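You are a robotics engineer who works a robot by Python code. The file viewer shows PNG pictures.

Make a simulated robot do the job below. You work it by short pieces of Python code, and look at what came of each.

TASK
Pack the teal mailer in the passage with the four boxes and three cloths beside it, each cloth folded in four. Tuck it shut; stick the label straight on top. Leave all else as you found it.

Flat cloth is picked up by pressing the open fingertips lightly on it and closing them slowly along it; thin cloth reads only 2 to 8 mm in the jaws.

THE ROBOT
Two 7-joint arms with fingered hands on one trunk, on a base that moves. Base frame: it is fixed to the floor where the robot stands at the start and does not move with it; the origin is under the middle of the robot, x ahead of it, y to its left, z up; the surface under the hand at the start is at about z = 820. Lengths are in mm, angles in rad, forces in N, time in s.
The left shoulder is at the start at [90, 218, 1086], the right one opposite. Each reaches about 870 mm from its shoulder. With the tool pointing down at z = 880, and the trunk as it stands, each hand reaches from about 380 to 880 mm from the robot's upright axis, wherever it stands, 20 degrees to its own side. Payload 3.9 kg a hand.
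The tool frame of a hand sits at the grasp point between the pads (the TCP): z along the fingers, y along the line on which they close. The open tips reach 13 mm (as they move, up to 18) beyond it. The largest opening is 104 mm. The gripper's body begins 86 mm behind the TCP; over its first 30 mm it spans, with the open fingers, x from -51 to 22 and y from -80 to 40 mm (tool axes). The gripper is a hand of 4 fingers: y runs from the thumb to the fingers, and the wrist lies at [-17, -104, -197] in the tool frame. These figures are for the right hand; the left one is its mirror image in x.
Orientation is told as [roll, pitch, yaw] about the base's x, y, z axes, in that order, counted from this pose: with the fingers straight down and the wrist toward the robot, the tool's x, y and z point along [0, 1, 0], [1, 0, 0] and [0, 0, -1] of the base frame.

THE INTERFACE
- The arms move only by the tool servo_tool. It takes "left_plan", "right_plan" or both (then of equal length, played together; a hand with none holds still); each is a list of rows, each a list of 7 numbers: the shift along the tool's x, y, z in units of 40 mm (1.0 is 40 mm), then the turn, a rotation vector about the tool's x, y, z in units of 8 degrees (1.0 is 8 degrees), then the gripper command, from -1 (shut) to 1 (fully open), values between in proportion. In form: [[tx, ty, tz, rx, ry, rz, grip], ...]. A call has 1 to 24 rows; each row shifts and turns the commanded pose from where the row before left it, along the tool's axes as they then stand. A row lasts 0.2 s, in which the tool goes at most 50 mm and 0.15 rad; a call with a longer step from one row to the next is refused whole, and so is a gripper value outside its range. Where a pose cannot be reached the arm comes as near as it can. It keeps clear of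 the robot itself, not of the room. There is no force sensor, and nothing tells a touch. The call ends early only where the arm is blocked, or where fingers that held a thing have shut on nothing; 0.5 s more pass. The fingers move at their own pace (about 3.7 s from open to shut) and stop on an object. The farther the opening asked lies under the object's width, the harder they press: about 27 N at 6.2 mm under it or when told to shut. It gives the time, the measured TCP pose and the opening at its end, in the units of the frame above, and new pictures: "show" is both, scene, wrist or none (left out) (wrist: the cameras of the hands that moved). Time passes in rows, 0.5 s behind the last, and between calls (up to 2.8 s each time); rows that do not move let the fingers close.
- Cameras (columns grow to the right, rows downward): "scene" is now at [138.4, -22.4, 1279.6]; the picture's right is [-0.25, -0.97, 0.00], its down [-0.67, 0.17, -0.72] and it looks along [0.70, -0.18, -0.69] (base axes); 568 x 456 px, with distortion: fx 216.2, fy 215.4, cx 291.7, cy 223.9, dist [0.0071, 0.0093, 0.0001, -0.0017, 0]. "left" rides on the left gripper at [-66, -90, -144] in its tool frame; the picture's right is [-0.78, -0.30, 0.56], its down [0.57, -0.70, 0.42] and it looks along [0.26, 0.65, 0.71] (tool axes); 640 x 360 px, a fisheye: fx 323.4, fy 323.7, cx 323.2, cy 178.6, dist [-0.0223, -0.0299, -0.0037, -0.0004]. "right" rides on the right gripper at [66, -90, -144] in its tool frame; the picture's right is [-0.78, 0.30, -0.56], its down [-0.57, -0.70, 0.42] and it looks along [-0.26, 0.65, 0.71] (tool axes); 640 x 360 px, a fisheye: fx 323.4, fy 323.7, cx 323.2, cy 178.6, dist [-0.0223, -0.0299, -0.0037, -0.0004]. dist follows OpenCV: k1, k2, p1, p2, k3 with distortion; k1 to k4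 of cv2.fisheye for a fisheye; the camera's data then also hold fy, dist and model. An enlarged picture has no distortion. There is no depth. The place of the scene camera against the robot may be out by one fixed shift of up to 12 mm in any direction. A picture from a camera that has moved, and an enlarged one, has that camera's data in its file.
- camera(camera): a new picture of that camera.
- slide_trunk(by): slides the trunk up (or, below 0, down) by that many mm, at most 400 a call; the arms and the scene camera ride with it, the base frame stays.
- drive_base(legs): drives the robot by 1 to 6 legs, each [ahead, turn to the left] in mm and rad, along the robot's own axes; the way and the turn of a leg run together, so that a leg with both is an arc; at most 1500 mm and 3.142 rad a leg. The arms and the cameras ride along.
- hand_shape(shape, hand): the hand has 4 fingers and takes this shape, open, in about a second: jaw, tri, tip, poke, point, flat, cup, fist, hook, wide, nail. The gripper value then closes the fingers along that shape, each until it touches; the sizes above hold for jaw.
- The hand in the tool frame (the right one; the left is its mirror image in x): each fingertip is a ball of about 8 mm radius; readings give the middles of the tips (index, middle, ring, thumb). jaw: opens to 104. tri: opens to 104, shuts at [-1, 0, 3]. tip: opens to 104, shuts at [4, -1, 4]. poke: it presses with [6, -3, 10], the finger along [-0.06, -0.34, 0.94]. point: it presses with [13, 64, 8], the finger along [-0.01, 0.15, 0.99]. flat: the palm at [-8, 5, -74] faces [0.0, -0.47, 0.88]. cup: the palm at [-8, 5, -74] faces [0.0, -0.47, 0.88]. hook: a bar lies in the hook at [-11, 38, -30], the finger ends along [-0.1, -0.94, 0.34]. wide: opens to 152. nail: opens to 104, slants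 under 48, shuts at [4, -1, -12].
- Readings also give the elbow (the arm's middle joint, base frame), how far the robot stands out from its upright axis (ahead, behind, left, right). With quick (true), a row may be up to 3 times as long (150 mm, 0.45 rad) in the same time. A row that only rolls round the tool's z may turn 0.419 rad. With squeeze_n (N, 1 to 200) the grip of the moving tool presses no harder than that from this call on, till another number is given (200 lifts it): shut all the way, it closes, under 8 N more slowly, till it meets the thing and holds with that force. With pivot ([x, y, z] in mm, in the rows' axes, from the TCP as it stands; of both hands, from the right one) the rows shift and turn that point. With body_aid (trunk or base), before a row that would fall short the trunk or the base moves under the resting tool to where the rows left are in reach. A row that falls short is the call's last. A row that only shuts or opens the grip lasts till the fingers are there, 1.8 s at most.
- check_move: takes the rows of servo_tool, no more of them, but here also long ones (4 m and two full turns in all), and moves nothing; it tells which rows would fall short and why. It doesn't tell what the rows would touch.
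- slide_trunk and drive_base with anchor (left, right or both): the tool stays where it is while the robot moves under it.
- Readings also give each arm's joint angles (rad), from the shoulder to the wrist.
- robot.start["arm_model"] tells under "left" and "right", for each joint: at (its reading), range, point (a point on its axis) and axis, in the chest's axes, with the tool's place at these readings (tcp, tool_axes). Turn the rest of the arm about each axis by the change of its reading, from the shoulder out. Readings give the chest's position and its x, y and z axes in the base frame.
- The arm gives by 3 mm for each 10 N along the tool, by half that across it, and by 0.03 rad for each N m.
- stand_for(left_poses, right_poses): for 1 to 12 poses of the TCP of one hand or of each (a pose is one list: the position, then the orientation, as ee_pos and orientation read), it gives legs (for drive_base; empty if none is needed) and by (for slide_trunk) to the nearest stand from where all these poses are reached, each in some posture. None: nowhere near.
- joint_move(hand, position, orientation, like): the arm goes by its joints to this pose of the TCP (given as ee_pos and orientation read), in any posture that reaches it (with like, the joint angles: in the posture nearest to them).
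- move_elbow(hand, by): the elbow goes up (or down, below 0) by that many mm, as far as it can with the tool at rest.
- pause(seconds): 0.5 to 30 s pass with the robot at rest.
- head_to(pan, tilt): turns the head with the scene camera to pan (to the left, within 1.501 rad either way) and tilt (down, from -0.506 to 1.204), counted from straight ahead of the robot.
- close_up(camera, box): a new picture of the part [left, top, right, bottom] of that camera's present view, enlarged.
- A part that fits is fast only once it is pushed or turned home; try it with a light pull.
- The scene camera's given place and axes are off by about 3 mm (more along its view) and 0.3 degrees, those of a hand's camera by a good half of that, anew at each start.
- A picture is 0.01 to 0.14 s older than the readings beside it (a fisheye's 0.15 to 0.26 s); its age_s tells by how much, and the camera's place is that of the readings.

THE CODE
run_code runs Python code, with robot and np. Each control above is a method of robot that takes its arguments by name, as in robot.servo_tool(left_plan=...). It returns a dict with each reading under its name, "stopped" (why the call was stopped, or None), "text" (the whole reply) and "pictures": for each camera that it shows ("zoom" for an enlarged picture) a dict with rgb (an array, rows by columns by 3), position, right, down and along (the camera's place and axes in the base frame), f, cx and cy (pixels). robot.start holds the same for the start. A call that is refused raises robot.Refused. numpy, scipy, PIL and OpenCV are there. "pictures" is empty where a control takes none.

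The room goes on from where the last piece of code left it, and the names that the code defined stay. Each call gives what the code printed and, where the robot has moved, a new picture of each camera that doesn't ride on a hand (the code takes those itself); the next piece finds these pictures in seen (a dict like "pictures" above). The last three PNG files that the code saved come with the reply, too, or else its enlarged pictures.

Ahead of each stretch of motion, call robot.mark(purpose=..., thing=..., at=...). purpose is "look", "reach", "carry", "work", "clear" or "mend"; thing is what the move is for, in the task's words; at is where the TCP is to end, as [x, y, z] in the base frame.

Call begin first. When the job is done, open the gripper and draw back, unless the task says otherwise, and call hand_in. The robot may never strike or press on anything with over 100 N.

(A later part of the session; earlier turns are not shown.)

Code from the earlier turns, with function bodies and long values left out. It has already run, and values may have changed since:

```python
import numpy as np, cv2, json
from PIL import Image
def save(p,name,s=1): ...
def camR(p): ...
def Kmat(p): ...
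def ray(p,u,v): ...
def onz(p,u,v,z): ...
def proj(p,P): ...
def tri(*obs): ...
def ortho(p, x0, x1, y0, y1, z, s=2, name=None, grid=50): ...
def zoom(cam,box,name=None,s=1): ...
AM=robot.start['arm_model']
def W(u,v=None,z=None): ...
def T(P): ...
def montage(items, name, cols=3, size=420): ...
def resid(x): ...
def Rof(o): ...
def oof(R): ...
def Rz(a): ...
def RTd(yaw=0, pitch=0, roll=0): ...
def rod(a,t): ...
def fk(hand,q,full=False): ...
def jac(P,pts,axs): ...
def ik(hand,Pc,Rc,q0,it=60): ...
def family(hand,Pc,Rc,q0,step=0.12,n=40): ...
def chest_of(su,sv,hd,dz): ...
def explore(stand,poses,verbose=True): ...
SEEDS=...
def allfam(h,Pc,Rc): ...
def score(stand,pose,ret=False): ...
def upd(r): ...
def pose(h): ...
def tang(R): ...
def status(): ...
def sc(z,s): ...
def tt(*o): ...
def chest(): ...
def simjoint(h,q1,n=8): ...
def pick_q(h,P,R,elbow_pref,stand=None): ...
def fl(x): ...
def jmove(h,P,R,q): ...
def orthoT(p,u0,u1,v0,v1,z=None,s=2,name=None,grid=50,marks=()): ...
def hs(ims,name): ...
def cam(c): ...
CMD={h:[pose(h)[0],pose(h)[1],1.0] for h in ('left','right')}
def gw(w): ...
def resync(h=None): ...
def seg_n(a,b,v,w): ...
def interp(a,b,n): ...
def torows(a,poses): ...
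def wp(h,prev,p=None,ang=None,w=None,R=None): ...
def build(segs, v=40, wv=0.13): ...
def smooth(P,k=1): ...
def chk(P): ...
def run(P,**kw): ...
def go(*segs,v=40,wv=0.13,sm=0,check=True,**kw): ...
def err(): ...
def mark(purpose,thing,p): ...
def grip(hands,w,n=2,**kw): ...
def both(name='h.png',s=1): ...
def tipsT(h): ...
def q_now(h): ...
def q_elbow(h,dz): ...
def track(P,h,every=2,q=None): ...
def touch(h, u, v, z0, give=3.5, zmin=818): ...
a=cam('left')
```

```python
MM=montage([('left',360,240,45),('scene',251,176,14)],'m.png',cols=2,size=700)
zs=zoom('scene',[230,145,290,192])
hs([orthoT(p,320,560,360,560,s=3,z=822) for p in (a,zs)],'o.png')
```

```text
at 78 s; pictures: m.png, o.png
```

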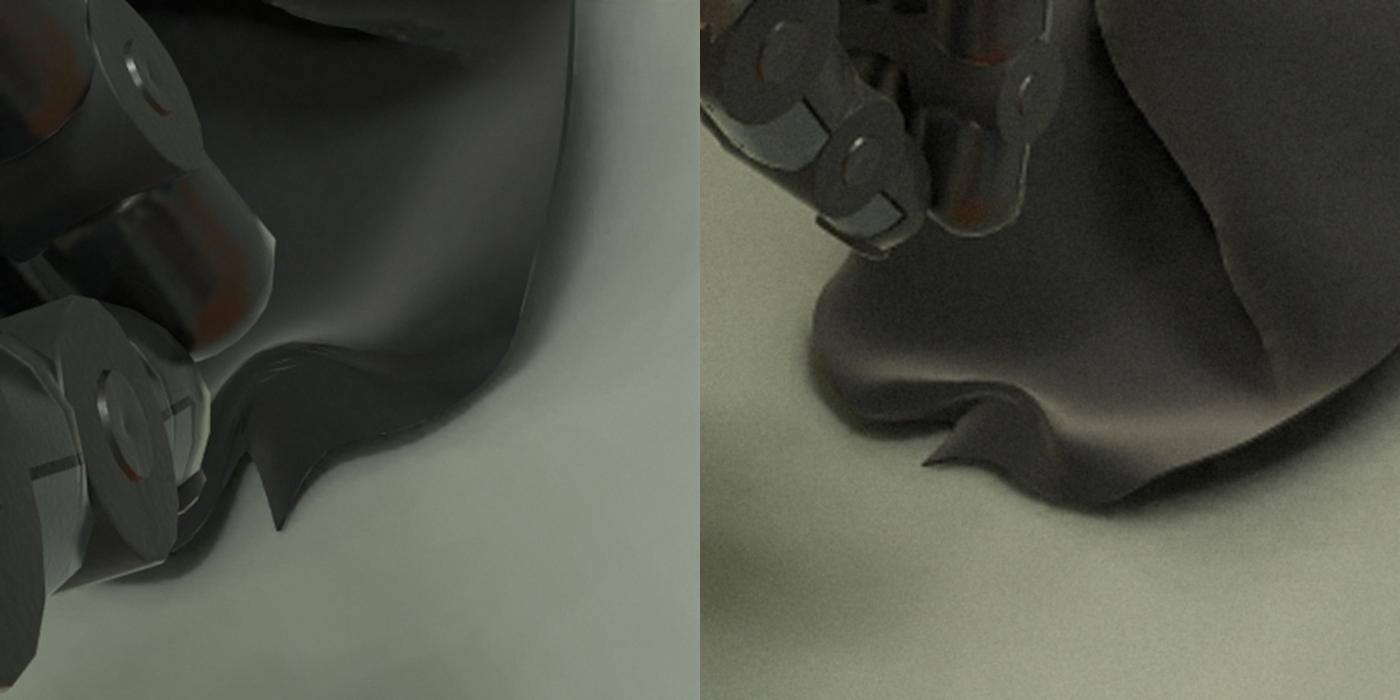

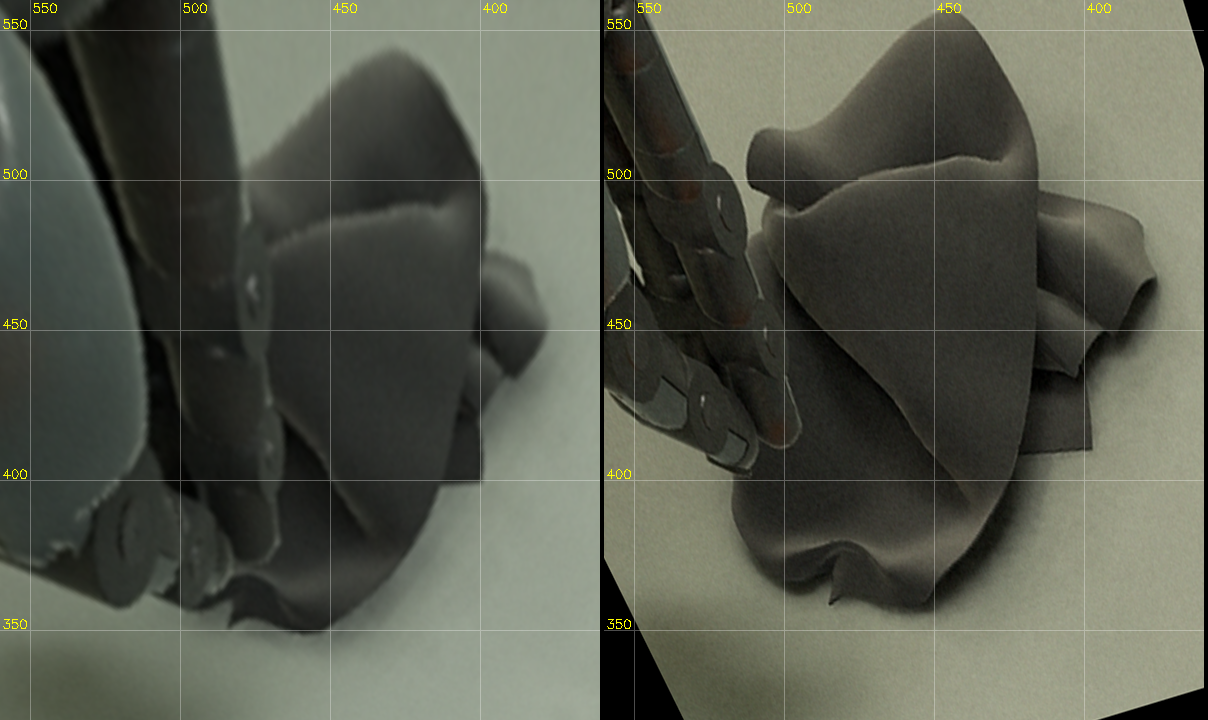

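```python
mark('mend','grey cloth',(367,476,826))
go(dict(left=dict(p=(360,474,870),w=35),n=5),dict(left=dict(p=(367,476,848)),n=2))
touch('left',367,476,826); err()
grip('left',0,n=2); err()
MM=montage([('left',335,240,55),('scene',251,176,16)],'m.png',cols=2,size=700)
```

```text
z 826 give 3.1
left meas-cmd [ 0.6 -0.5  3.1] rot [ 0.25 -0.28 -0.3 ] w 35.5 tips [[-9.0, 25.3, 4.1], [11.0, 25.2, 4.3], [32.0, 24.7, -0.2], [0.0, -26.8, 2.8]]
right meas-cmd [-0.8 -0.5 -0.1] rot [ 0.06 -0.06 -0.  ] w 36.0 tips [[8.0, 25.8, 3.6], [-10.8, 25.8, 4.1], [-31.6, 25.3, 1.6], [0.7, -28.3, 3.1]]
left meas-cmd [ 0.8 -1.5  3.3] rot [ 0.24 -0.34 -0.3 ] w 0.0 tips [[-6.8, 0.6, 3.5], [11.0, 0.9, 3.7], [29.6, 1.4, 0.7], [2.4, -4.2, 3.1]]
right meas-cmd [-0.7 -0.7  0. ] rot [ 0.06 -0.06 -0.  ] w 36.0 tips [[8.0, 25.8, 3.6], [-10.8, 25.8, 4.1], [-31.6, 25.3, 1.6], [0.7, -28.3, 3.1]]
at 84 s; pictures: scene, m.png
```

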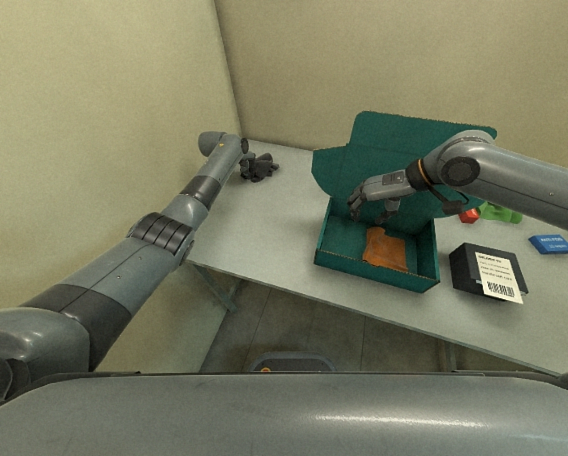

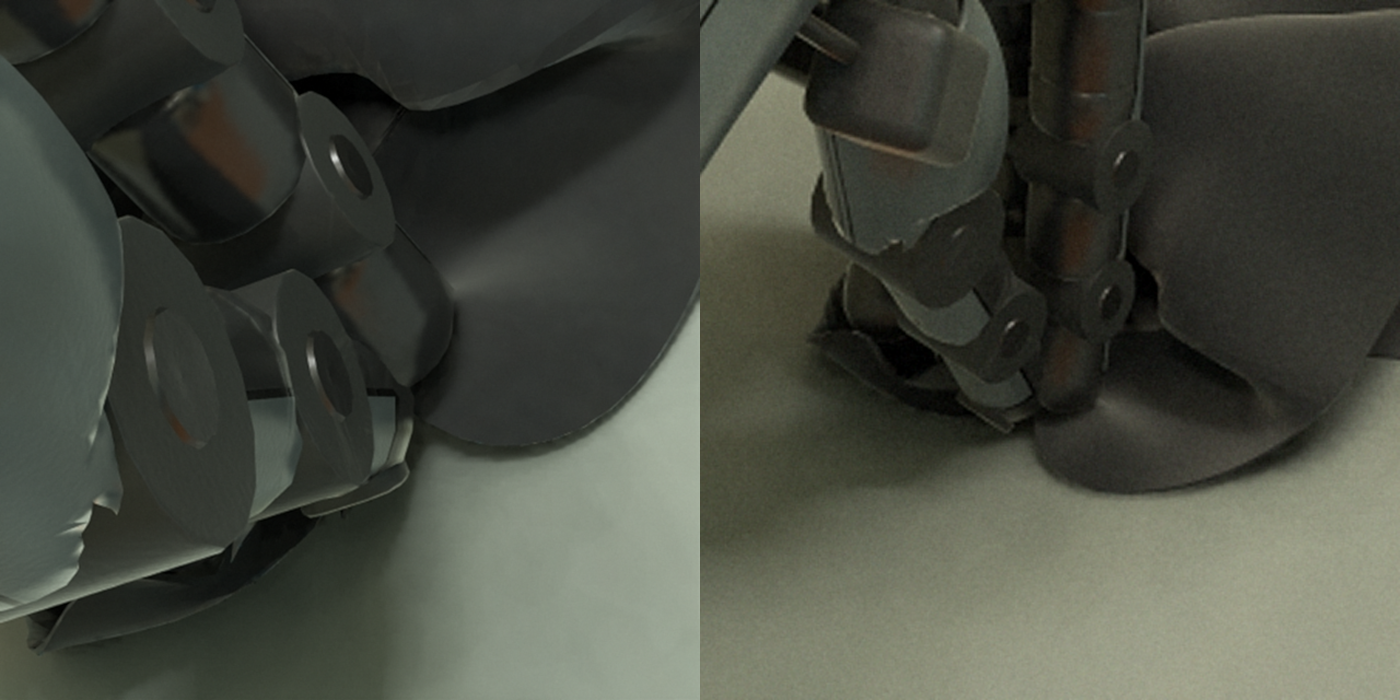

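```python
go(dict(left=dict(p=(362,476,856)),n=3),dict(n=1)); err()
MM=montage([('left',335,240,65),('scene',251,173,18)],'m.png',cols=2,size=700)
```

```text
left meas-cmd [-0.4 -0.5 -1.4] rot [ 0.1  -0.09 -0.19] w 0.0 tips [[-7.2, 2.1, 4.2], [10.5, 1.2, 4.7], [29.6, 1.4, 0.7], [1.7, -3.3, 1.5]]
right meas-cmd [ 0.2 -0.1 -0.4] rot [0. 0. 0.] w 36.0 tips [[8.0, 25.8, 3.6], [-10.8, 25.8, 4.1], [-31.6, 25.3, 1.6], [0.7, -28.3, 3.1]]
at 85 s; pictures: scene, m.png
```

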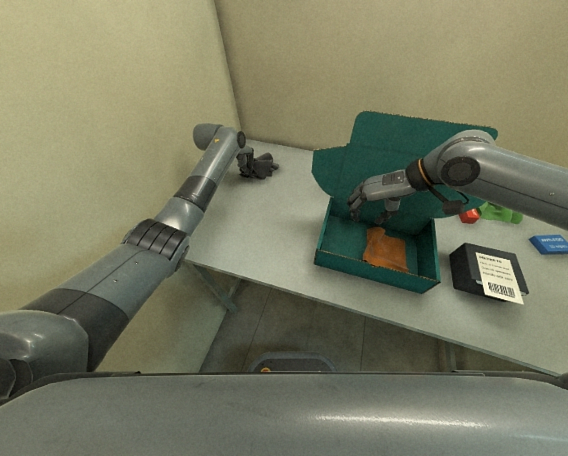

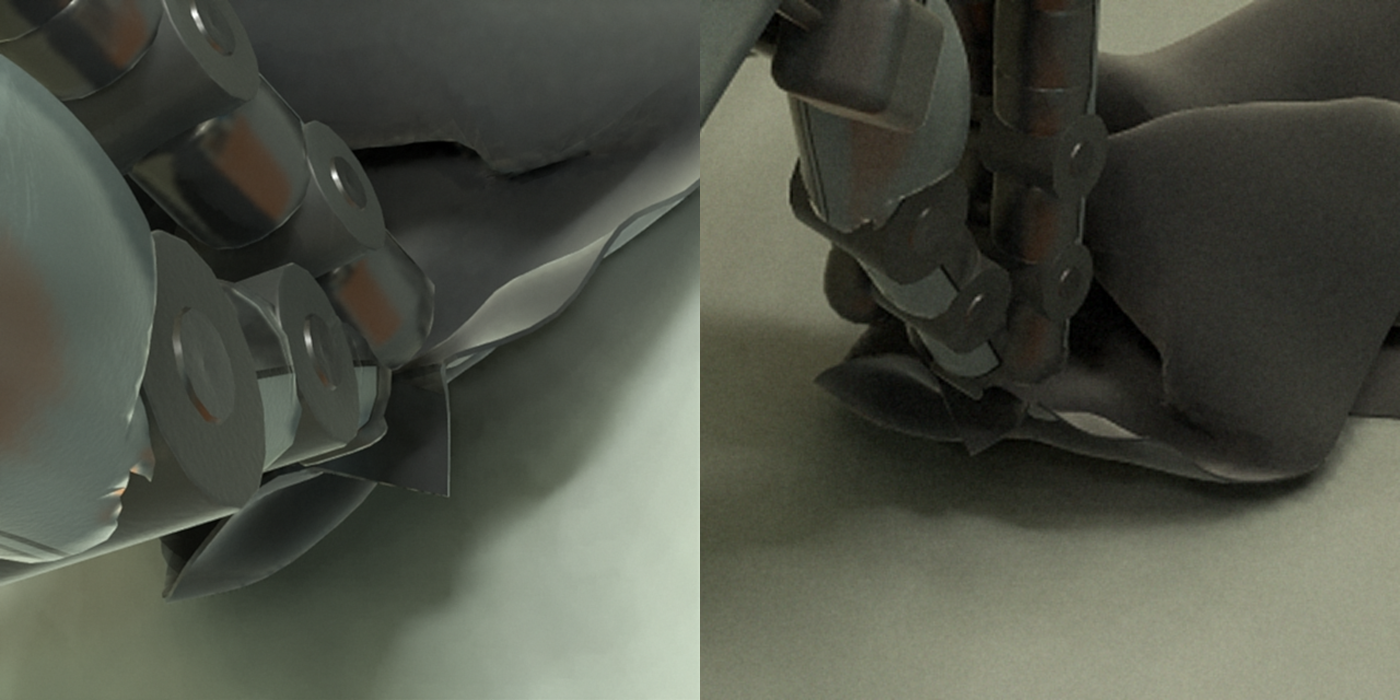

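```python
segs=[dict(left=dict(p=(330,465,960))),dict(left=dict(p=(250,440,1100),ang=(0,-20))),dict(n=1)]
P=smooth(build(segs,v=30),1); print(chk(P)); track(P,'left',3)
mark('work','grey cloth',(250,440,1190))
run(P); upd(robot.slide_trunk(by=90)); resync(); status()
a=cam('left'); b=cam('right'); both(s=1.2)
zs=zoom('scene',[140,60,330,240],'zs.png',1.8)
```

```text
every row is in reach
l 0 True tcp [354 473 882] wr [ 255  504 1080] el [ -86  432 1048] m 0.66 j 2 [ 0.8  0.3 -0.2  1.   0.5 -1.1 -0.1]
l 3 True tcp [329 465 959] wr [ 230  495 1157] el [ -97  444 1042] m 0.64 j 6 [ 0.8  0.3 -0.2  1.3  0.5 -1.4 -0.1]
l 6 True tcp [ 290  452 1030] wr [ 155  478 1206] el [-132  446 1010] m 0.57 j 6 [ 0.6  0.3 -0.1  1.7  0.4 -1.4  0.1]
l 9 True tcp [ 253  441 1094] wr [  88  458 1243] el [-154  440  992] m 0.5 j 4 [ 0.5  0.3 -0.1  2.   0.3 -1.5  0.2]
l 10 True tcp [ 250  440 1100] wr [  85  457 1249] el [-153  441  993] m 0.49 j 4 [ 0.5  0.3 -0.1  2.   0.3 -1.5  0.2]
t 89.2 stopped None
left T [ 250.   439.6 1187.6] ypr [ -0.3 -20.   -0. ] grip 0.0 jaw elbow [-153.  442. 1081.] q [ 0.54  0.29 -0.1   2.03  0.35 -1.48  0.16]
right T [ 169.2   49.4 1065.1] ypr [90.1 -0.1 -0.1] grip 36.0 jaw elbow [ -21. -340. 1286.] q [ 0.45  1.48 -0.5   2.31  1.75 -0.96 -0.46]
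base [-316.   91.] 16.9 chest z 1301.7 out [680.0, 240.0, 350.0, 570.0]
at 91 s; pictures: scene, h.png, zs.png
```

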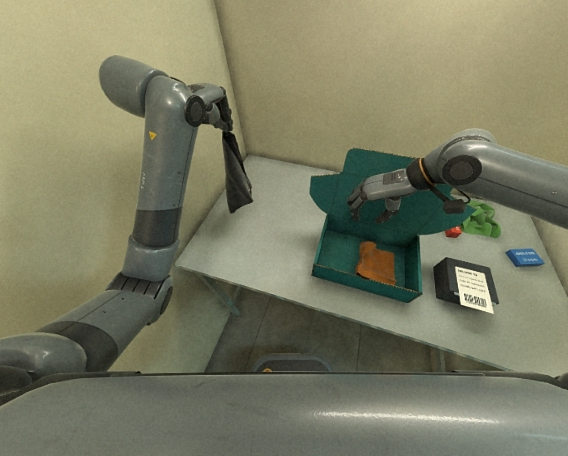

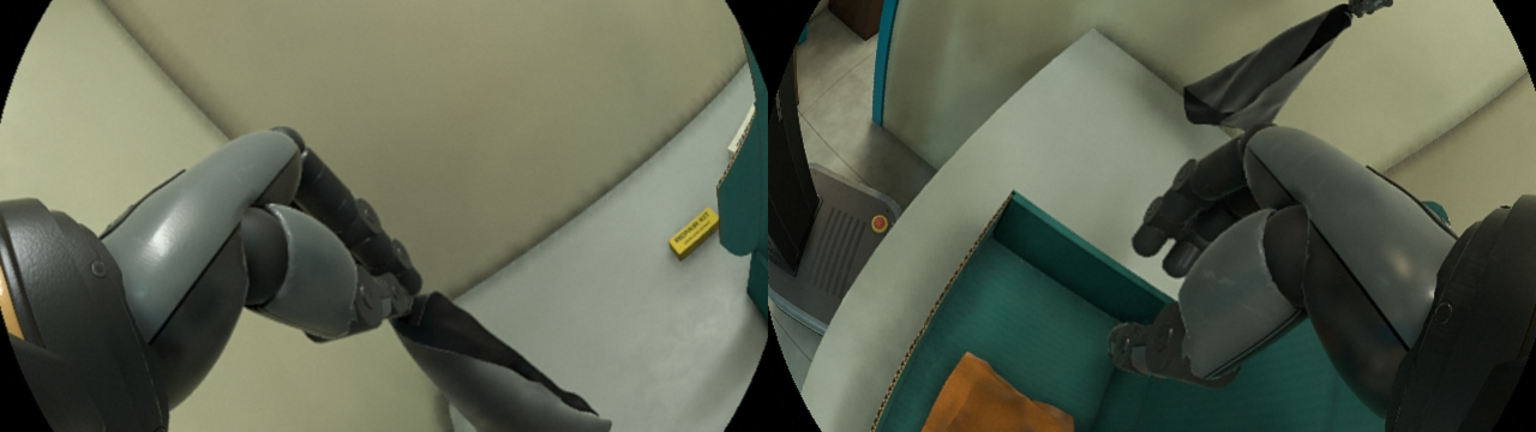

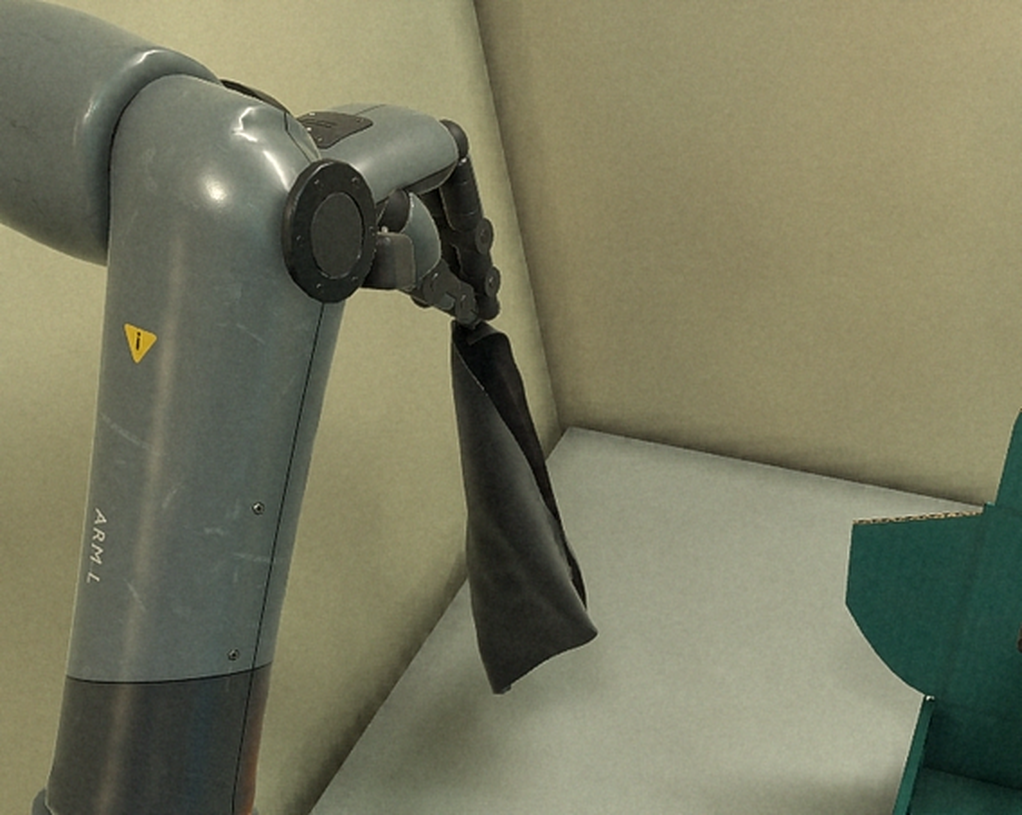

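```python
def bright(name,g=0.6):
    im=np.asarray(Image.open(name)).astype(float)/255; Image.fromarray((255*im**g).astype(np.uint8)).save(name)
MM=montage([('scene',238,190,28),('right',400,65,75),('left',470,320,50),('right',375,90,40)],'m.png',cols=2,size=700); bright('m.png',0.65)
```

```text
at 92 s; pictures: m.png
```

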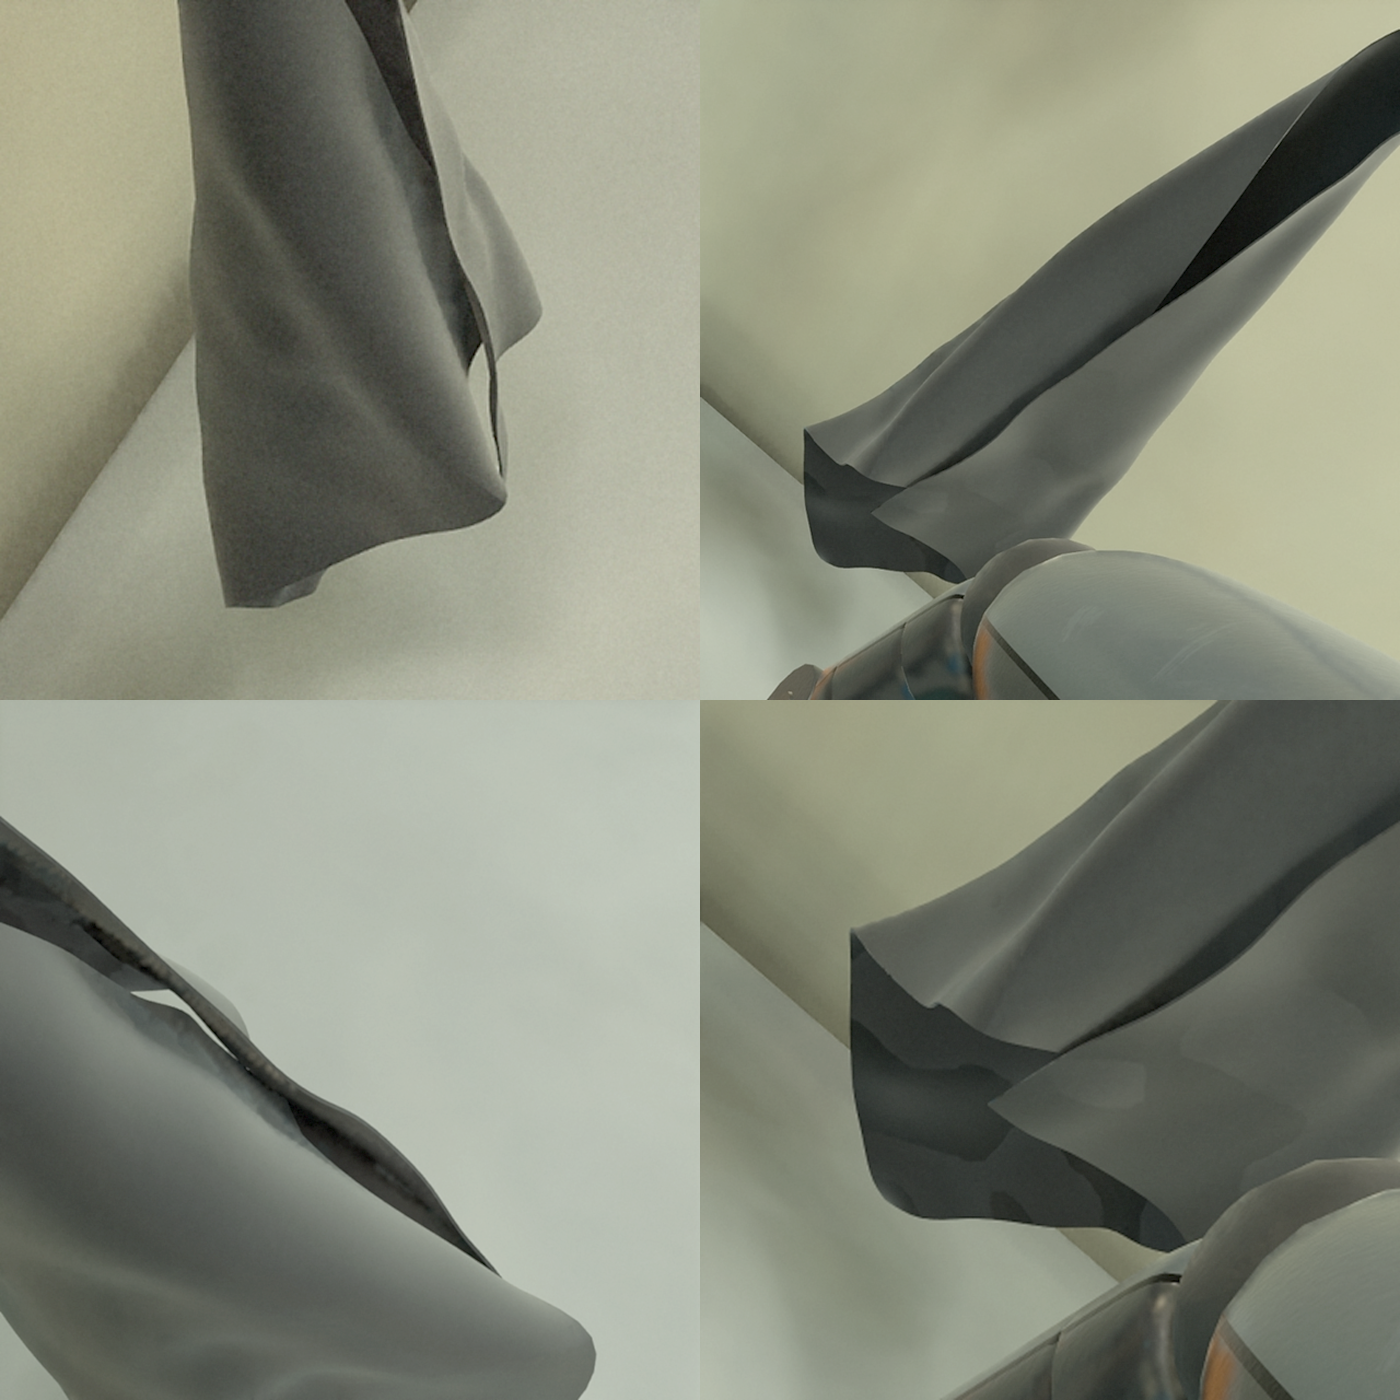

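```python
print('B',tt((MM[3],988,1104),(MM[0],502,478)),tt((MM[3],988,1104),(MM[2],500,1278)),tt((MM[3],988,1104),(MM[2],500,1278),(MM[0],502,478)))
print('inner lobe bottom',tt((MM[3],940,1003),(MM[0],500,510)),tt((MM[3],940,1003),(MM[2],592,1350)))
print('left lobe bottom',tt((MM[3],852,930),(MM[0],226,606)))
print('lowest',tt((MM[3],900,1210),(MM[0],320,585)))
def epi(pa,uv,pb,zs_):
    return [(z,T(onz(pa,*uv,z)).round(0)[:2],proj(pb,onz(pa,*uv,z)).round(0)) for z in zs_]
print(epi(MM[3],(988,1104),MM[0],range(900,1000,15)))
print(epi(MM[3],(988,1104),MM[2],range(900,1000,15)))
print(epi(MM[0],(541,315),MM[1],range(880,1000,20)))
print(T(MM[0]['position']),T(MM[2]['position']),T(MM[3]['position']))
```

```text
B (array([219.6, 398.4, 958.7]), [8.5, 8.5]) (array([221.3, 408.1, 947.7]), [5.0, 5.0]) (array([223.2, 404.6, 954.2]), [9.5, 2.9, 8.4])
inner lobe bottom (array([195.8, 385.7, 975.7]), [8.9, 8.9]) (array([200.1, 399.6, 962.7]), [7.7, 7.7])
left lobe bottom (array([184.9, 469.5, 925.4]), [5.9, 5.9])
lowest (array([242.2, 482.6, 867.3]), [3.4, 3.4])
[(900, array([237., 488.]), array([271., 535.])), (915, array([230., 462.]), array([332., 537.])), (930, array([224., 436.]), array([397., 539.])), (945, array([217., 410.]), array([465., 542.])), (960, array([210., 385.]), array([536., 544.])), (975, array([204., 359.]), array([613., 547.])), (990, array([197., 333.]), array([694., 550.]))]
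[(900, array([237., 488.]), array([ 205., 1428.])), (915, array([230., 462.]), array([ 298., 1404.])), (930, array([224., 436.]), array([ 404., 1376.])), (945, array([217., 410.]), array([ 526., 1344.])), (960, array([210., 385.]), array([ 668., 1307.])), (975, array([204., 359.]), array([ 835., 1263.])), (990, array([197., 333.]), array([1036., 1210.]))]
[(880, array([360., 458.]), array([1007.,  717.])), (900, array([342., 448.]), array([1009.,  690.])), (920, array([324., 437.]), array([1011.,  659.])), (940, array([306., 427.]), array([1013.,  626.])), (960, array([288., 416.]), array([1015.,  590.])), (980, array([270., 405.]), array([1018.,  550.]))]
[-190.16371741  132.61225652 1494.4       ] [ 116.95541336  374.381505   1292.7       ] [ 102.91396142  -41.59154416 1207.6       ]
at 92 s; pictures: none, as the robot has not moved
```

```python
segs=[dict(left=dict(p=(240,425,1200),ang=(40,-20)),right=dict(p=(150,200,1040),ang=(35,0,40),w=40)),dict(right=dict(p=(200,290,980),ang=(-22,0,78))),dict(n=1)]
P=smooth(build(segs),1); print(chk(P)); track(P,'left',4); track(P,'right',2)
P2=build(segs+[dict(right=dict(p=(245,385,970))),dict(left=dict(p=(230,500,1110),ang=(0,-20)),right=dict(p=(230,300,1110),ang=(0,-20,10)))]); track(P2,'right',3); track(P2,'left',6);
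```

```text
every row is in reach
l 0 True tcp [ 249  438 1189] wr [  83  444 1338] el [-152  438 1079] m 0.48 j 4 [ 0.5  0.3 -0.1  2.   0.3 -1.5  0.2]
l 4 True tcp [ 245  432 1194] wr [  84  392 1343] el [-141  422 1080] m 0.42 j 6 [ 0.6  0.2 -0.3  2.  -0.1 -1.6  0.5]
l 8 True tcp [ 241  426 1199] wr [  97  343 1348] el [-122  406 1088] m 0.28 j 6 [ 0.6  0.2 -0.3  1.9 -0.3 -1.7  0.7]
l 12 True tcp [ 240  425 1200] wr [ 103  331 1349] el [-117  402 1091] m 0.24 j 6 [ 0.7  0.2 -0.4  1.9 -0.4 -1.8  0.8]
l 16 True tcp [ 240  425 1200] wr [ 103  331 1349] el [-117  402 1091] m 0.24 j 6 [ 0.7  0.2 -0.4  1.9 -0.4 -1.8  0.8]
l 20 True tcp [ 240  425 1200] wr [ 103  331 1349] el [-117  402 1091] m 0.24 j 6 [ 0.7  0.2 -0.4  1.9 -0.4 -1.8  0.8]
r 0 True tcp [ 167   64 1063] wr [ 186  -48 1254] el [ -15 -337 1277] m 0.21 j 4 [ 0.5  1.4 -0.5  2.3  1.7 -0.9 -0.3]
r 2 True tcp [ 163   95 1058] wr [ 184  -35 1238] el [  -8 -329 1259] m 0.22 j 4 [ 0.5  1.4 -0.6  2.3  1.6 -0.9 -0.1]
r 4 True tcp [ 160  125 1053] wr [ 178  -20 1222] el [  -4 -322 1241] m 0.22 j 4 [ 0.5  1.3 -0.6  2.3  1.5 -0.8  0.2]
r 6 True tcp [ 156  155 1048] wr [ 167   -3 1205] el [  -2 -313 1219] m 0.21 j 4 [ 0.5  1.2 -0.7  2.3  1.3 -0.7  0.5]
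r 8 True tcp [ 152  185 1043] wr [ 153   16 1188] el [  -4 -300 1187] m 0.22 j 4 [ 0.4  1.1 -0.7  2.3  1.1 -0.7  0.9]
r 10 True tcp [ 155  209 1034] wr [ 133   27 1162] el [ -25 -286 1143] m 0.24 j 4 [ 0.3  1.  -0.7  2.3  0.8 -0.7  1.1]
r 12 True tcp [ 165  227 1022] wr [ 109   37 1125] el [ -73 -259 1086] m 0.3 j 4 [ 0.1  0.8 -0.7  2.2  0.4 -0.6  1.3]
r 14 True tcp [ 175  245 1010] wr [  84   56 1088] el [-135 -209 1037] m 0.41 j 4 [-0.   0.5 -0.7  2.1  0.1 -0.6  1.4]
r 16 True tcp [185 263 998] wr [  60   86 1052] el [-204 -135 1014] m 0.55 j 4 [-0.2  0.2 -0.6  2.  -0.2 -0.4  1.5]
r 18 True tcp [195 281 986] wr [  39  125 1019] el [-265  -38 1029] m 0.18 j 2 [-0.3 -0.2 -0.5  1.8 -0.4 -0.2  1.5]
r 19 False tcp [199 288 982] wr [  29  145 1006] el [-278   -3 1043] m 0.03 j 2 [-0.4 -0.4 -0.4  1.6 -1.3 -0.   2.2]
r 20 False tcp [200 290 980] wr [  30  147 1006] el [-275   -3 1042] m 0.03 j 2 [-0.4 -0.4 -0.4  1.6 -1.3 -0.   2.3]
r 0 True tcp [ 167   64 1063] wr [ 186  -48 1254] el [ -15 -337 1277] m 0.21 j 4 [ 0.5  1.4 -0.5  2.3  1.7 -0.9 -0.3]
r 3 True tcp [ 162  110 1055] wr [ 182  -27 1230] el [  -6 -326 1250] m 0.22 j 4 [ 0.5  1.3 -0.6  2.3  1.6 -0.8  0.1]
r 6 True tcp [ 156  155 1048] wr [ 167   -3 1205] el [  -2 -313 1219] m 0.21 j 4 [ 0.5  1.2 -0.7  2.3  1.3 -0.7  0.5]
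r 9 True tcp [ 150  200 1040] wr [ 144   26 1180] el [  -9 -291 1167] m 0.23 j 4 [ 0.4  1.1 -0.7  2.3  1.  -0.7  1. ]
r 12 True tcp [ 165  227 1022] wr [ 109   37 1125] el [ -73 -259 1086] m 0.3 j 4 [ 0.1  0.8 -0.7  2.2  0.4 -0.6  1.3]
r 15 True tcp [ 180  254 1004] wr [  72   70 1070] el [-170 -175 1022] m 0.47 j 4 [-0.1  0.3 -0.6  2.  -0.  -0.5  1.5]
r 18 True tcp [195 281 986] wr [  39  125 1019] el [-265  -38 1029] m 0.18 j 2 [-0.3 -0.2 -0.5  1.8 -0.4 -0.2  1.5]
r 19 False tcp [200 290 980] wr [  30  147 1006] el [-275   -3 1042] m 0.03 j 2 [-0.4 -0.4 -0.4  1.6 -1.3 -0.   2.3]
r 20 False tcp [200 290 980] wr [  30  147 1006] el [-275   -3 1042] m 0.03 j 2 [-0.4 -0.4 -0.4  1.6 -1.3 -0.   2.3]
r 21 True tcp [215 322 977] wr [  45  179 1001] el [-216  -42 1019] m 0.1 j 7 [-0.2 -0.2 -0.4  1.5 -1.7 -0.2  2.9]
r 22 False tcp [230 353 973] wr [ 60 211 998] el [-168  -44 1017] m 0.03 j 7 [ 0.  -0.1 -0.5  1.4 -1.6 -0.3  3. ]
r 23 False tcp [245 385 970] wr [ 75 240 997] el [-134  -30 1023] m 0.03 j 7 [ 0.1 -0.1 -0.6  1.2 -1.5 -0.4  3. ]
r 24 True tcp [244 376 984] wr [  75  236 1024] el [-156  -17 1024] m 0.21 j 2 [ 0.1 -0.2 -0.5  1.3 -1.3 -0.4  2.6]
r 27 True tcp [ 239  351 1026] wr [  74  227 1111] el [-148  -21 1023] m 0.25 j 2 [ 0.1 -0.2 -0.6  1.6 -0.8 -0.8  1.7]
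r 30 True tcp [ 234  325 1068] wr [  71  233 1189] el [-114  -11 1032] m 0.26 j 2 [ 0.3 -0.1 -0.7  1.8 -0.6 -1.2  1.3]
r 33 True tcp [ 230  300 1110] wr [  67  249 1253] el [ -76   10 1051] m 0.25 j 2 [ 0.4 -0.2 -0.7  1.8 -0.6 -1.5  1. ]
l 0 True tcp [ 249  438 1189] wr [  83  444 1338] el [-152  438 1079] m 0.48 j 4 [ 0.5  0.3 -0.1  2.   0.3 -1.5  0.2]
l 6 True tcp [ 243  429 1196] wr [  89  367 1345] el [-132  414 1083] m 0.36 j 6 [ 0.6  0.2 -0.3  2.  -0.2 -1.6  0.6]
l 12 True tcp [ 240  425 1200] wr [ 103  331 1349] el [-117  402 1091] m 0.24 j 6 [ 0.7  0.2 -0.4  1.9 -0.4 -1.8  0.8]
l 18 True tcp [ 240  425 1200] wr [ 103  331 1349] el [-117  402 1091] m 0.24 j 6 [ 0.7  0.2 -0.4  1.9 -0.4 -1.8  0.8]
l 24 True tcp [ 239  432 1191] wr [  95  349 1340] el [-129  409 1083] m 0.3 j 6 [ 0.6  0.2 -0.3  1.9 -0.3 -1.7  0.7]
l 30 True tcp [ 233  477 1137] wr [  68  459 1286] el [-196  445 1059] m 0.47 j 4 [ 0.4  0.3 -0.2  2.   0.2 -1.4  0.3]
l 33 True tcp [ 230  500 1110] wr [  65  517 1259] el [-219  465 1060] m 0.5 j 4 [ 0.3  0.4 -0.1  2.   0.5 -1.3  0.1]
at 92 s; pictures: scene
```

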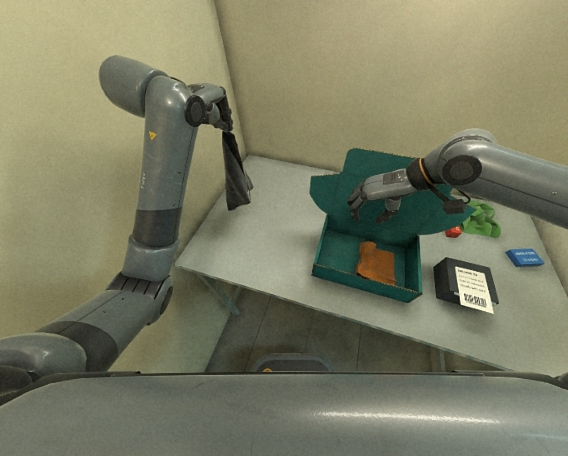

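```python
def showfam(h,p,ang,step=3,R=None):
    C,RC=chest(); lo,hi=np.array(AM[h]['range']).T
    fam=allfam(h,RC.T@(W(*p)-C),RC.T@(RTd(*ang) if R is None else R)); print(h,p,ang,len(fam))
    for q in fam[::step]:
        pts=fk(h,q,True)[2]; m=np.minimum(q-lo,hi-q)
        print('  el',T(C+RC@pts[3]).round(0).astype(int),'wr',T(C+RC@pts[5]).round(0).astype(int),q.round(2),'m',m.min().round(2),m.argmin()+1)
showfam('right',(245,385,970),(-22,0,78),4)
showfam('right',(245,385,970),(-22,0,60),4)
showfam('right',(245,385,970),(-5,-15,70),4)
```

```text
right (245, 385, 970) (-22, 0, 78) 0
right (245, 385, 970) (-22, 0, 60) 13
  el [  42  -80 1109] wr [  81  259 1054] [ 0.77  0.36 -1.36  1.45 -0.4  -1.05  2.9 ] m 0.1 7
  el [ -27  -69 1054] wr [  81  259 1054] [ 0.49  0.19 -1.04  1.41 -0.6  -0.92  2.6 ] m 0.4 7
  el [-105  -29 1029] wr [  81  259 1054] [ 0.26 -0.06 -0.75  1.36 -0.8  -0.76  2.3 ] m 0.34 2
  el [-173   29 1040] wr [  81  259 1054] [ 0.08 -0.37 -0.48  1.33 -0.98 -0.56  2.01] m 0.03 2
right (245, 385, 970) (-5, -15, 70) 15
  el [-170   19 1036] wr [115 205 993] [ 0.07 -0.36 -0.24  1.21 -1.27  0.13  2.07] m 0.05 2
  el [-162    5 1031] wr [115 205 993] [ 0.09 -0.29 -0.38  1.26 -0.82  0.02  1.73] m 0.12 2
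  el [-165    6 1031] wr [115 205 993] [ 0.08 -0.29 -0.42  1.32 -0.4  -0.05  1.32] m 0.11 2
  el [-173   14 1034] wr [115 205 993] [ 0.06 -0.33 -0.39  1.4  -0.01 -0.12  0.88] m 0.07 2
at 92 s; pictures: none, as the robot has not moved
```

```python
SEEDS+= [[0.5,0.2,-1.0,1.4,-0.6,-0.9,2.6]]
Rg=RTd(-22,0,62); Bg=W(245,385,975); Ppre=Bg-Rg[:,2]*85
print(T(Ppre))
qpre=pick_q('right',Ppre,Rg,[210,-270,-235]); print(qpre.round(2)); simjoint('right',qpre,10)
```

```text
[ 216.88557086  315.41434604 1014.90508284]
[ 0.36  0.41 -1.03  1.8  -0.57 -1.02  2.53]
right tcp [ 170.   50. 1066.] wrist [ 186.  -55. 1262.] elbow [ -20. -341. 1286.] z [ 0.  0. -1.]
right tcp [ 193.   57. 1043.] wrist [ 196.  -46. 1241.] elbow [ -12. -331. 1256.] z [-0.06 -0.01 -1.  ]
right tcp [ 213.   69. 1021.] wrist [ 201.  -34. 1219.] elbow [  -6. -319. 1227.] z [-0.11  0.01 -0.99]
right tcp [ 230.   86. 1001.] wrist [ 201.  -17. 1197.] elbow [  -2. -304. 1198.] z [-0.14  0.07 -0.99]
right tcp [243. 107. 983.] wrist [ 196.    4. 1175.] elbow [-1.000e+00 -2.870e+02  1.171e+03] z [-0.14  0.15 -0.98]
right tcp [253. 134. 970.] wrist [ 186.   28. 1155.] elbow [  -2. -267. 1145.] z [-0.11  0.25 -0.96]
right tcp [259. 164. 962.] wrist [ 170.   56. 1136.] elbow [  -5. -245. 1121.] z [-0.05  0.37 -0.93]
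right tcp [259. 199. 962.] wrist [ 149.   87. 1120.] elbow [ -11. -222. 1100.] z [ 0.04  0.49 -0.87]
right tcp [253. 236. 970.] wrist [ 121.  120. 1107.] elbow [ -18. -197. 1081.] z [ 0.14  0.61 -0.78]
right tcp [240. 276. 988.] wrist [  89.  153. 1098.] elbow [ -28. -171. 1065.] z [ 0.24  0.72 -0.65]
right tcp [ 217.  315. 1015.] wrist [  52.  186. 1092.] elbow [ -39. -144. 1051.] z [ 0.33  0.82 -0.47]
at 92 s; pictures: none, as the robot has not moved
```

```python
for mid in [(20,0,10),(0,0,20),(30,0,30)]:
    segs=[dict(left=dict(p=(240,425,1200),ang=(40,-20)),right=dict(p=(170,220,1030),ang=mid,w=36)),dict(right=dict(p=(205,305,1015),ang=(-22,0,62))),dict(n=1)]
    P=smooth(build(segs),1); print(mid,chk(P)); track(P,'right',3)
```

```text
(20, 0, 10) every row is in reach
r 0 True tcp [ 169   66 1062] wr [ 176  -42 1257] el [ -16 -337 1280] m 0.17 j 4 [ 0.5  1.5 -0.6  2.3  1.6 -0.9 -0.3]
r 3 True tcp [ 170  118 1051] wr [ 145    6 1243] el [   3 -316 1239] m 0.12 j 4 [ 0.5  1.3 -0.7  2.4  1.1 -0.9  0.4]
r 6 True tcp [ 170  169 1041] wr [ 114   66 1231] el [  23 -269 1180] m 0.16 j 4 [ 0.6  1.  -0.9  2.4  0.6 -1.2  0.9]
r 9 True tcp [ 171  218 1030] wr [  90  135 1221] el [  39 -201 1137] m 0.28 j 4 [ 0.6  0.8 -1.   2.2  0.4 -1.4  1.3]
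r 12 True tcp [ 182  248 1025] wr [  77  132 1184] el [   4 -198 1098] m 0.34 j 4 [ 0.5  0.7 -1.   2.2  0.1 -1.3  1.6]
r 15 True tcp [ 193  277 1020] wr [  59  144 1139] el [ -42 -177 1059] m 0.47 j 4 [ 0.3  0.5 -0.9  2.  -0.3 -1.1  2. ]
r 18 True tcp [ 204  303 1015] wr [  39  174 1093] el [ -91 -139 1028] m 0.63 j 7 [ 0.2  0.3 -0.9  1.8 -0.6 -1.   2.4]
r 19 True tcp [ 205  305 1015] wr [  40  176 1092] el [ -90 -136 1028] m 0.63 j 7 [ 0.2  0.3 -0.9  1.8 -0.6 -1.   2.4]
(0, 0, 20) every row is in reach
r 0 True tcp [ 169   63 1062] wr [ 177  -48 1256] el [ -19 -340 1283] m 0.17 j 4 [ 0.5  1.5 -0.5  2.3  1.6 -0.9 -0.3]
r 3 True tcp [ 169  102 1054] wr [ 148  -18 1241] el [ -13 -332 1255] m 0.11 j 4 [ 0.4  1.4 -0.7  2.4  1.2 -0.8  0.3]
r 6 True tcp [ 170  141 1046] wr [ 117   23 1228] el [  -4 -305 1197] m 0.1 j 4 [ 0.4  1.2 -0.7  2.4  0.7 -1.   0.9]
r 9 True tcp [ 170  181 1038] wr [  88   75 1217] el [   4 -255 1140] m 0.16 j 4 [ 0.4  0.9 -0.8  2.4  0.4 -1.3  1.3]
r 12 True tcp [ 171  220 1030] wr [  67  137 1209] el [  11 -190 1101] m 0.28 j 4 [ 0.5  0.7 -0.9  2.2  0.2 -1.5  1.7]
r 15 True tcp [ 185  256 1024] wr [  55  142 1164] el [ -23 -183 1072] m 0.38 j 4 [ 0.4  0.6 -1.   2.1 -0.1 -1.3  1.9]
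r 18 True tcp [ 200  293 1017] wr [  44  164 1111] el [ -61 -158 1043] m 0.58 j 4 [ 0.3  0.4 -1.   1.9 -0.5 -1.1  2.3]
r 20 True tcp [ 205  305 1015] wr [  40  176 1092] el [ -73 -144 1036] m 0.57 j 7 [ 0.2  0.4 -1.   1.8 -0.6 -1.   2.4]
(30, 0, 30) every row is in reach
r 0 True tcp [ 169   68 1061] wr [ 184  -44 1253] el [ -14 -336 1275] m 0.2 j 4 [ 0.5  1.4 -0.5  2.3  1.7 -0.9 -0.3]
r 3 True tcp [ 170  125 1050] wr [ 172   -7 1229] el [   2 -316 1238] m 0.2 j 4 [ 0.5  1.3 -0.7  2.3  1.3 -0.8  0.3]
r 6 True tcp [ 170  182 1038] wr [ 152   36 1206] el [  10 -285 1183] m 0.23 j 4 [ 0.5  1.1 -0.8  2.3  0.9 -0.9  0.8]
r 9 True tcp [ 174  229 1028] wr [ 126   74 1181] el [  -5 -246 1122] m 0.29 j 4 [ 0.4  0.8 -0.8  2.2  0.5 -0.9  1.3]
r 12 True tcp [ 186  258 1023] wr [  92   96 1146] el [ -56 -208 1063] m 0.38 j 4 [ 0.2  0.6 -0.8  2.1  0.1 -0.9  1.6]
r 15 True tcp [ 197  286 1018] wr [  59  138 1112] el [-118 -144 1022] m 0.54 j 4 [ 0.1  0.3 -0.8  2.  -0.4 -0.9  1.9]
r 18 True tcp [ 205  305 1015] wr [  40  176 1092] el [-156  -95 1012] m 0.49 j 2 [ 0.   0.1 -0.8  1.8 -0.7 -0.8  2.1]
at 92 s; pictures: scene
```

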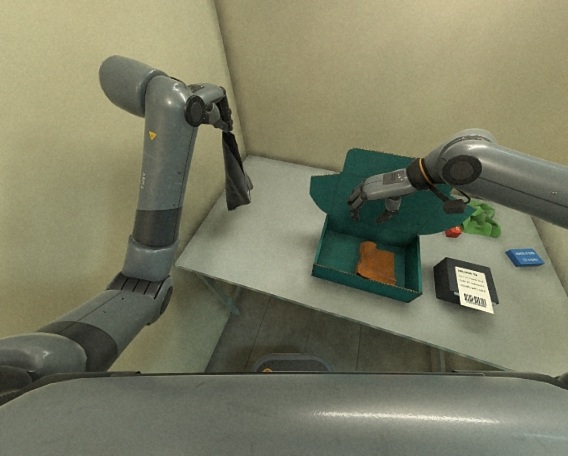

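```python
mark('reach','grey cloth',(245,390,975))
segs=[dict(left=dict(p=(240,425,1200),ang=(40,-20)),right=dict(p=(170,220,1030),ang=(10,0,15),w=36)),dict(right=dict(p=(205,305,1015),ang=(-22,0,62))),dict(n=2)]
P=smooth(build(segs),1); print(chk(P)); run(P); status()
a,b=both(s=1.2); bright('h.png',0.75)
zs=zoom('scene',[190,130,310,240],'zs.png',1.8); bright('zs.png',0.75)
```

```text
every row is in reach
t 96.8 stopped None
left T [ 239.6  425.5 1200.9] ypr [ 40.2 -19.8   0. ] grip 0.0 jaw elbow [-117.  415. 1096.] q [ 0.66  0.22 -0.39  1.91 -0.31 -1.78  0.8 ]
right T [ 205.9  304.8 1014.4] ypr [-22.1   0.   62.1] grip 36.0 jaw elbow [ -82. -141. 1032.] q [ 0.22  0.34 -0.94  1.84 -0.64 -0.96  2.4 ]
base [-316.   91.] 16.9 chest z 1302.3 out [660.0, 240.0, 320.0, 360.0]
at 97 s; pictures: scene, h.png, zs.png
```

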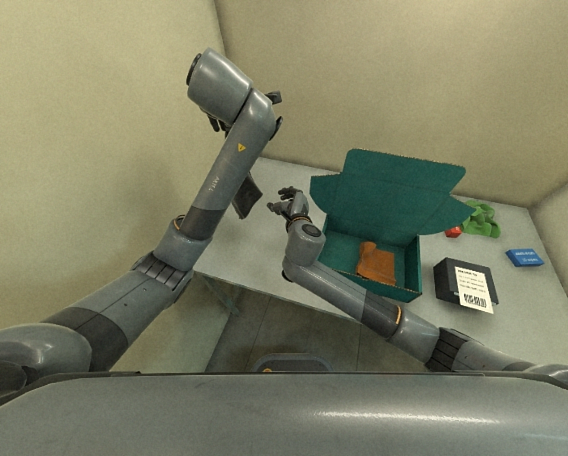

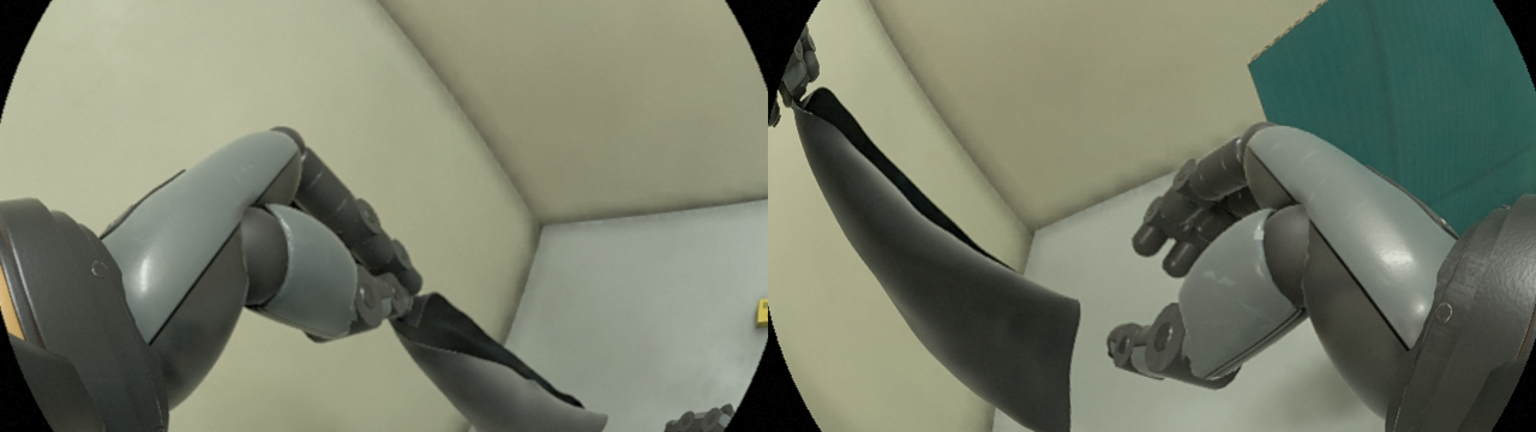

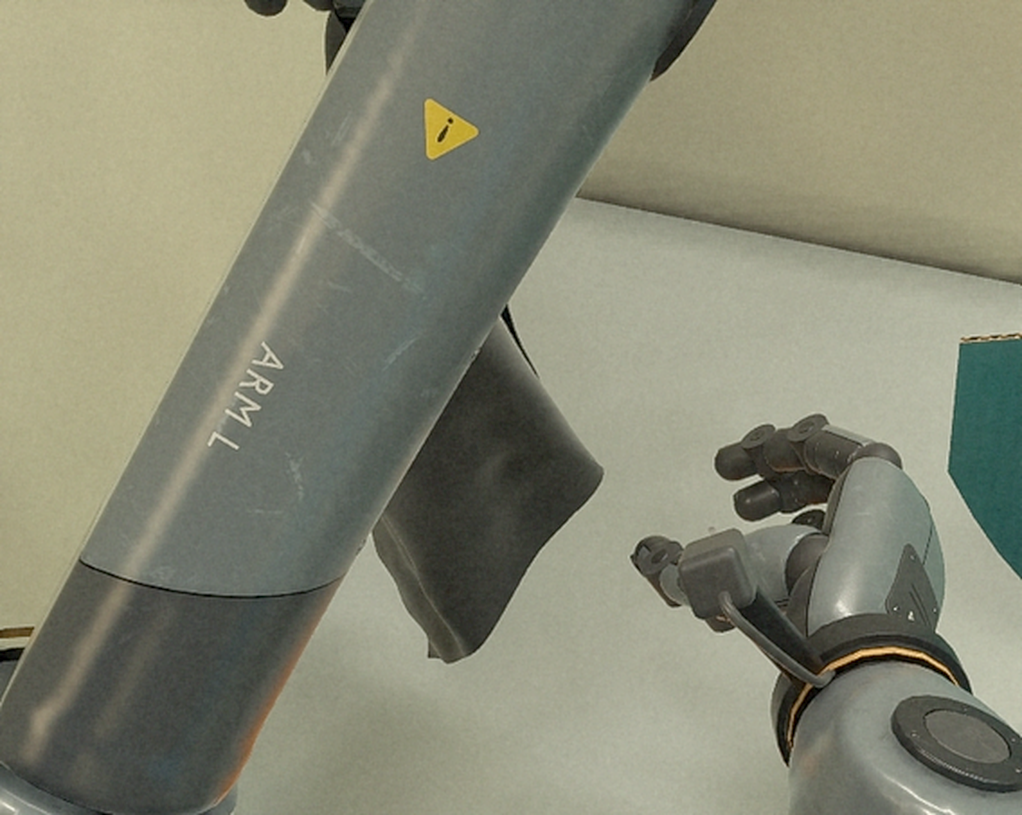

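```python
mark('mend','grey cloth',(255,428,1205))
go(dict(left=dict(p=(255,428,1205),ang=(3,-20)),n=8),dict(n=3)); status()
a,b=both(s=1.2); bright('h.png',0.75)
MM=montage([('scene',243,190,28),('right',230,245,60),('left',470,320,50)],'m.png',cols=3,size=600); bright('m.png',0.65)
```

```text
t 99.6 stopped None
left T [ 254.9  428.1 1205.6] ypr [  3.5 -20.   -0.4] grip 0.0 jaw elbow [-141.  448. 1092.] q [ 0.59  0.31 -0.16  2.02  0.29 -1.51  0.28]
right T [ 205.8  304.8 1014.5] ypr [-22.1   0.   62.1] grip 36.0 jaw elbow [ -82. -140. 1032.] q [ 0.22  0.34 -0.94  1.84 -0.64 -0.96  2.4 ]
base [-316.   91.] 16.9 chest z 1302.3 out [680.0, 240.0, 350.0, 360.0]
at 102 s; pictures: scene, h.png, m.png
```

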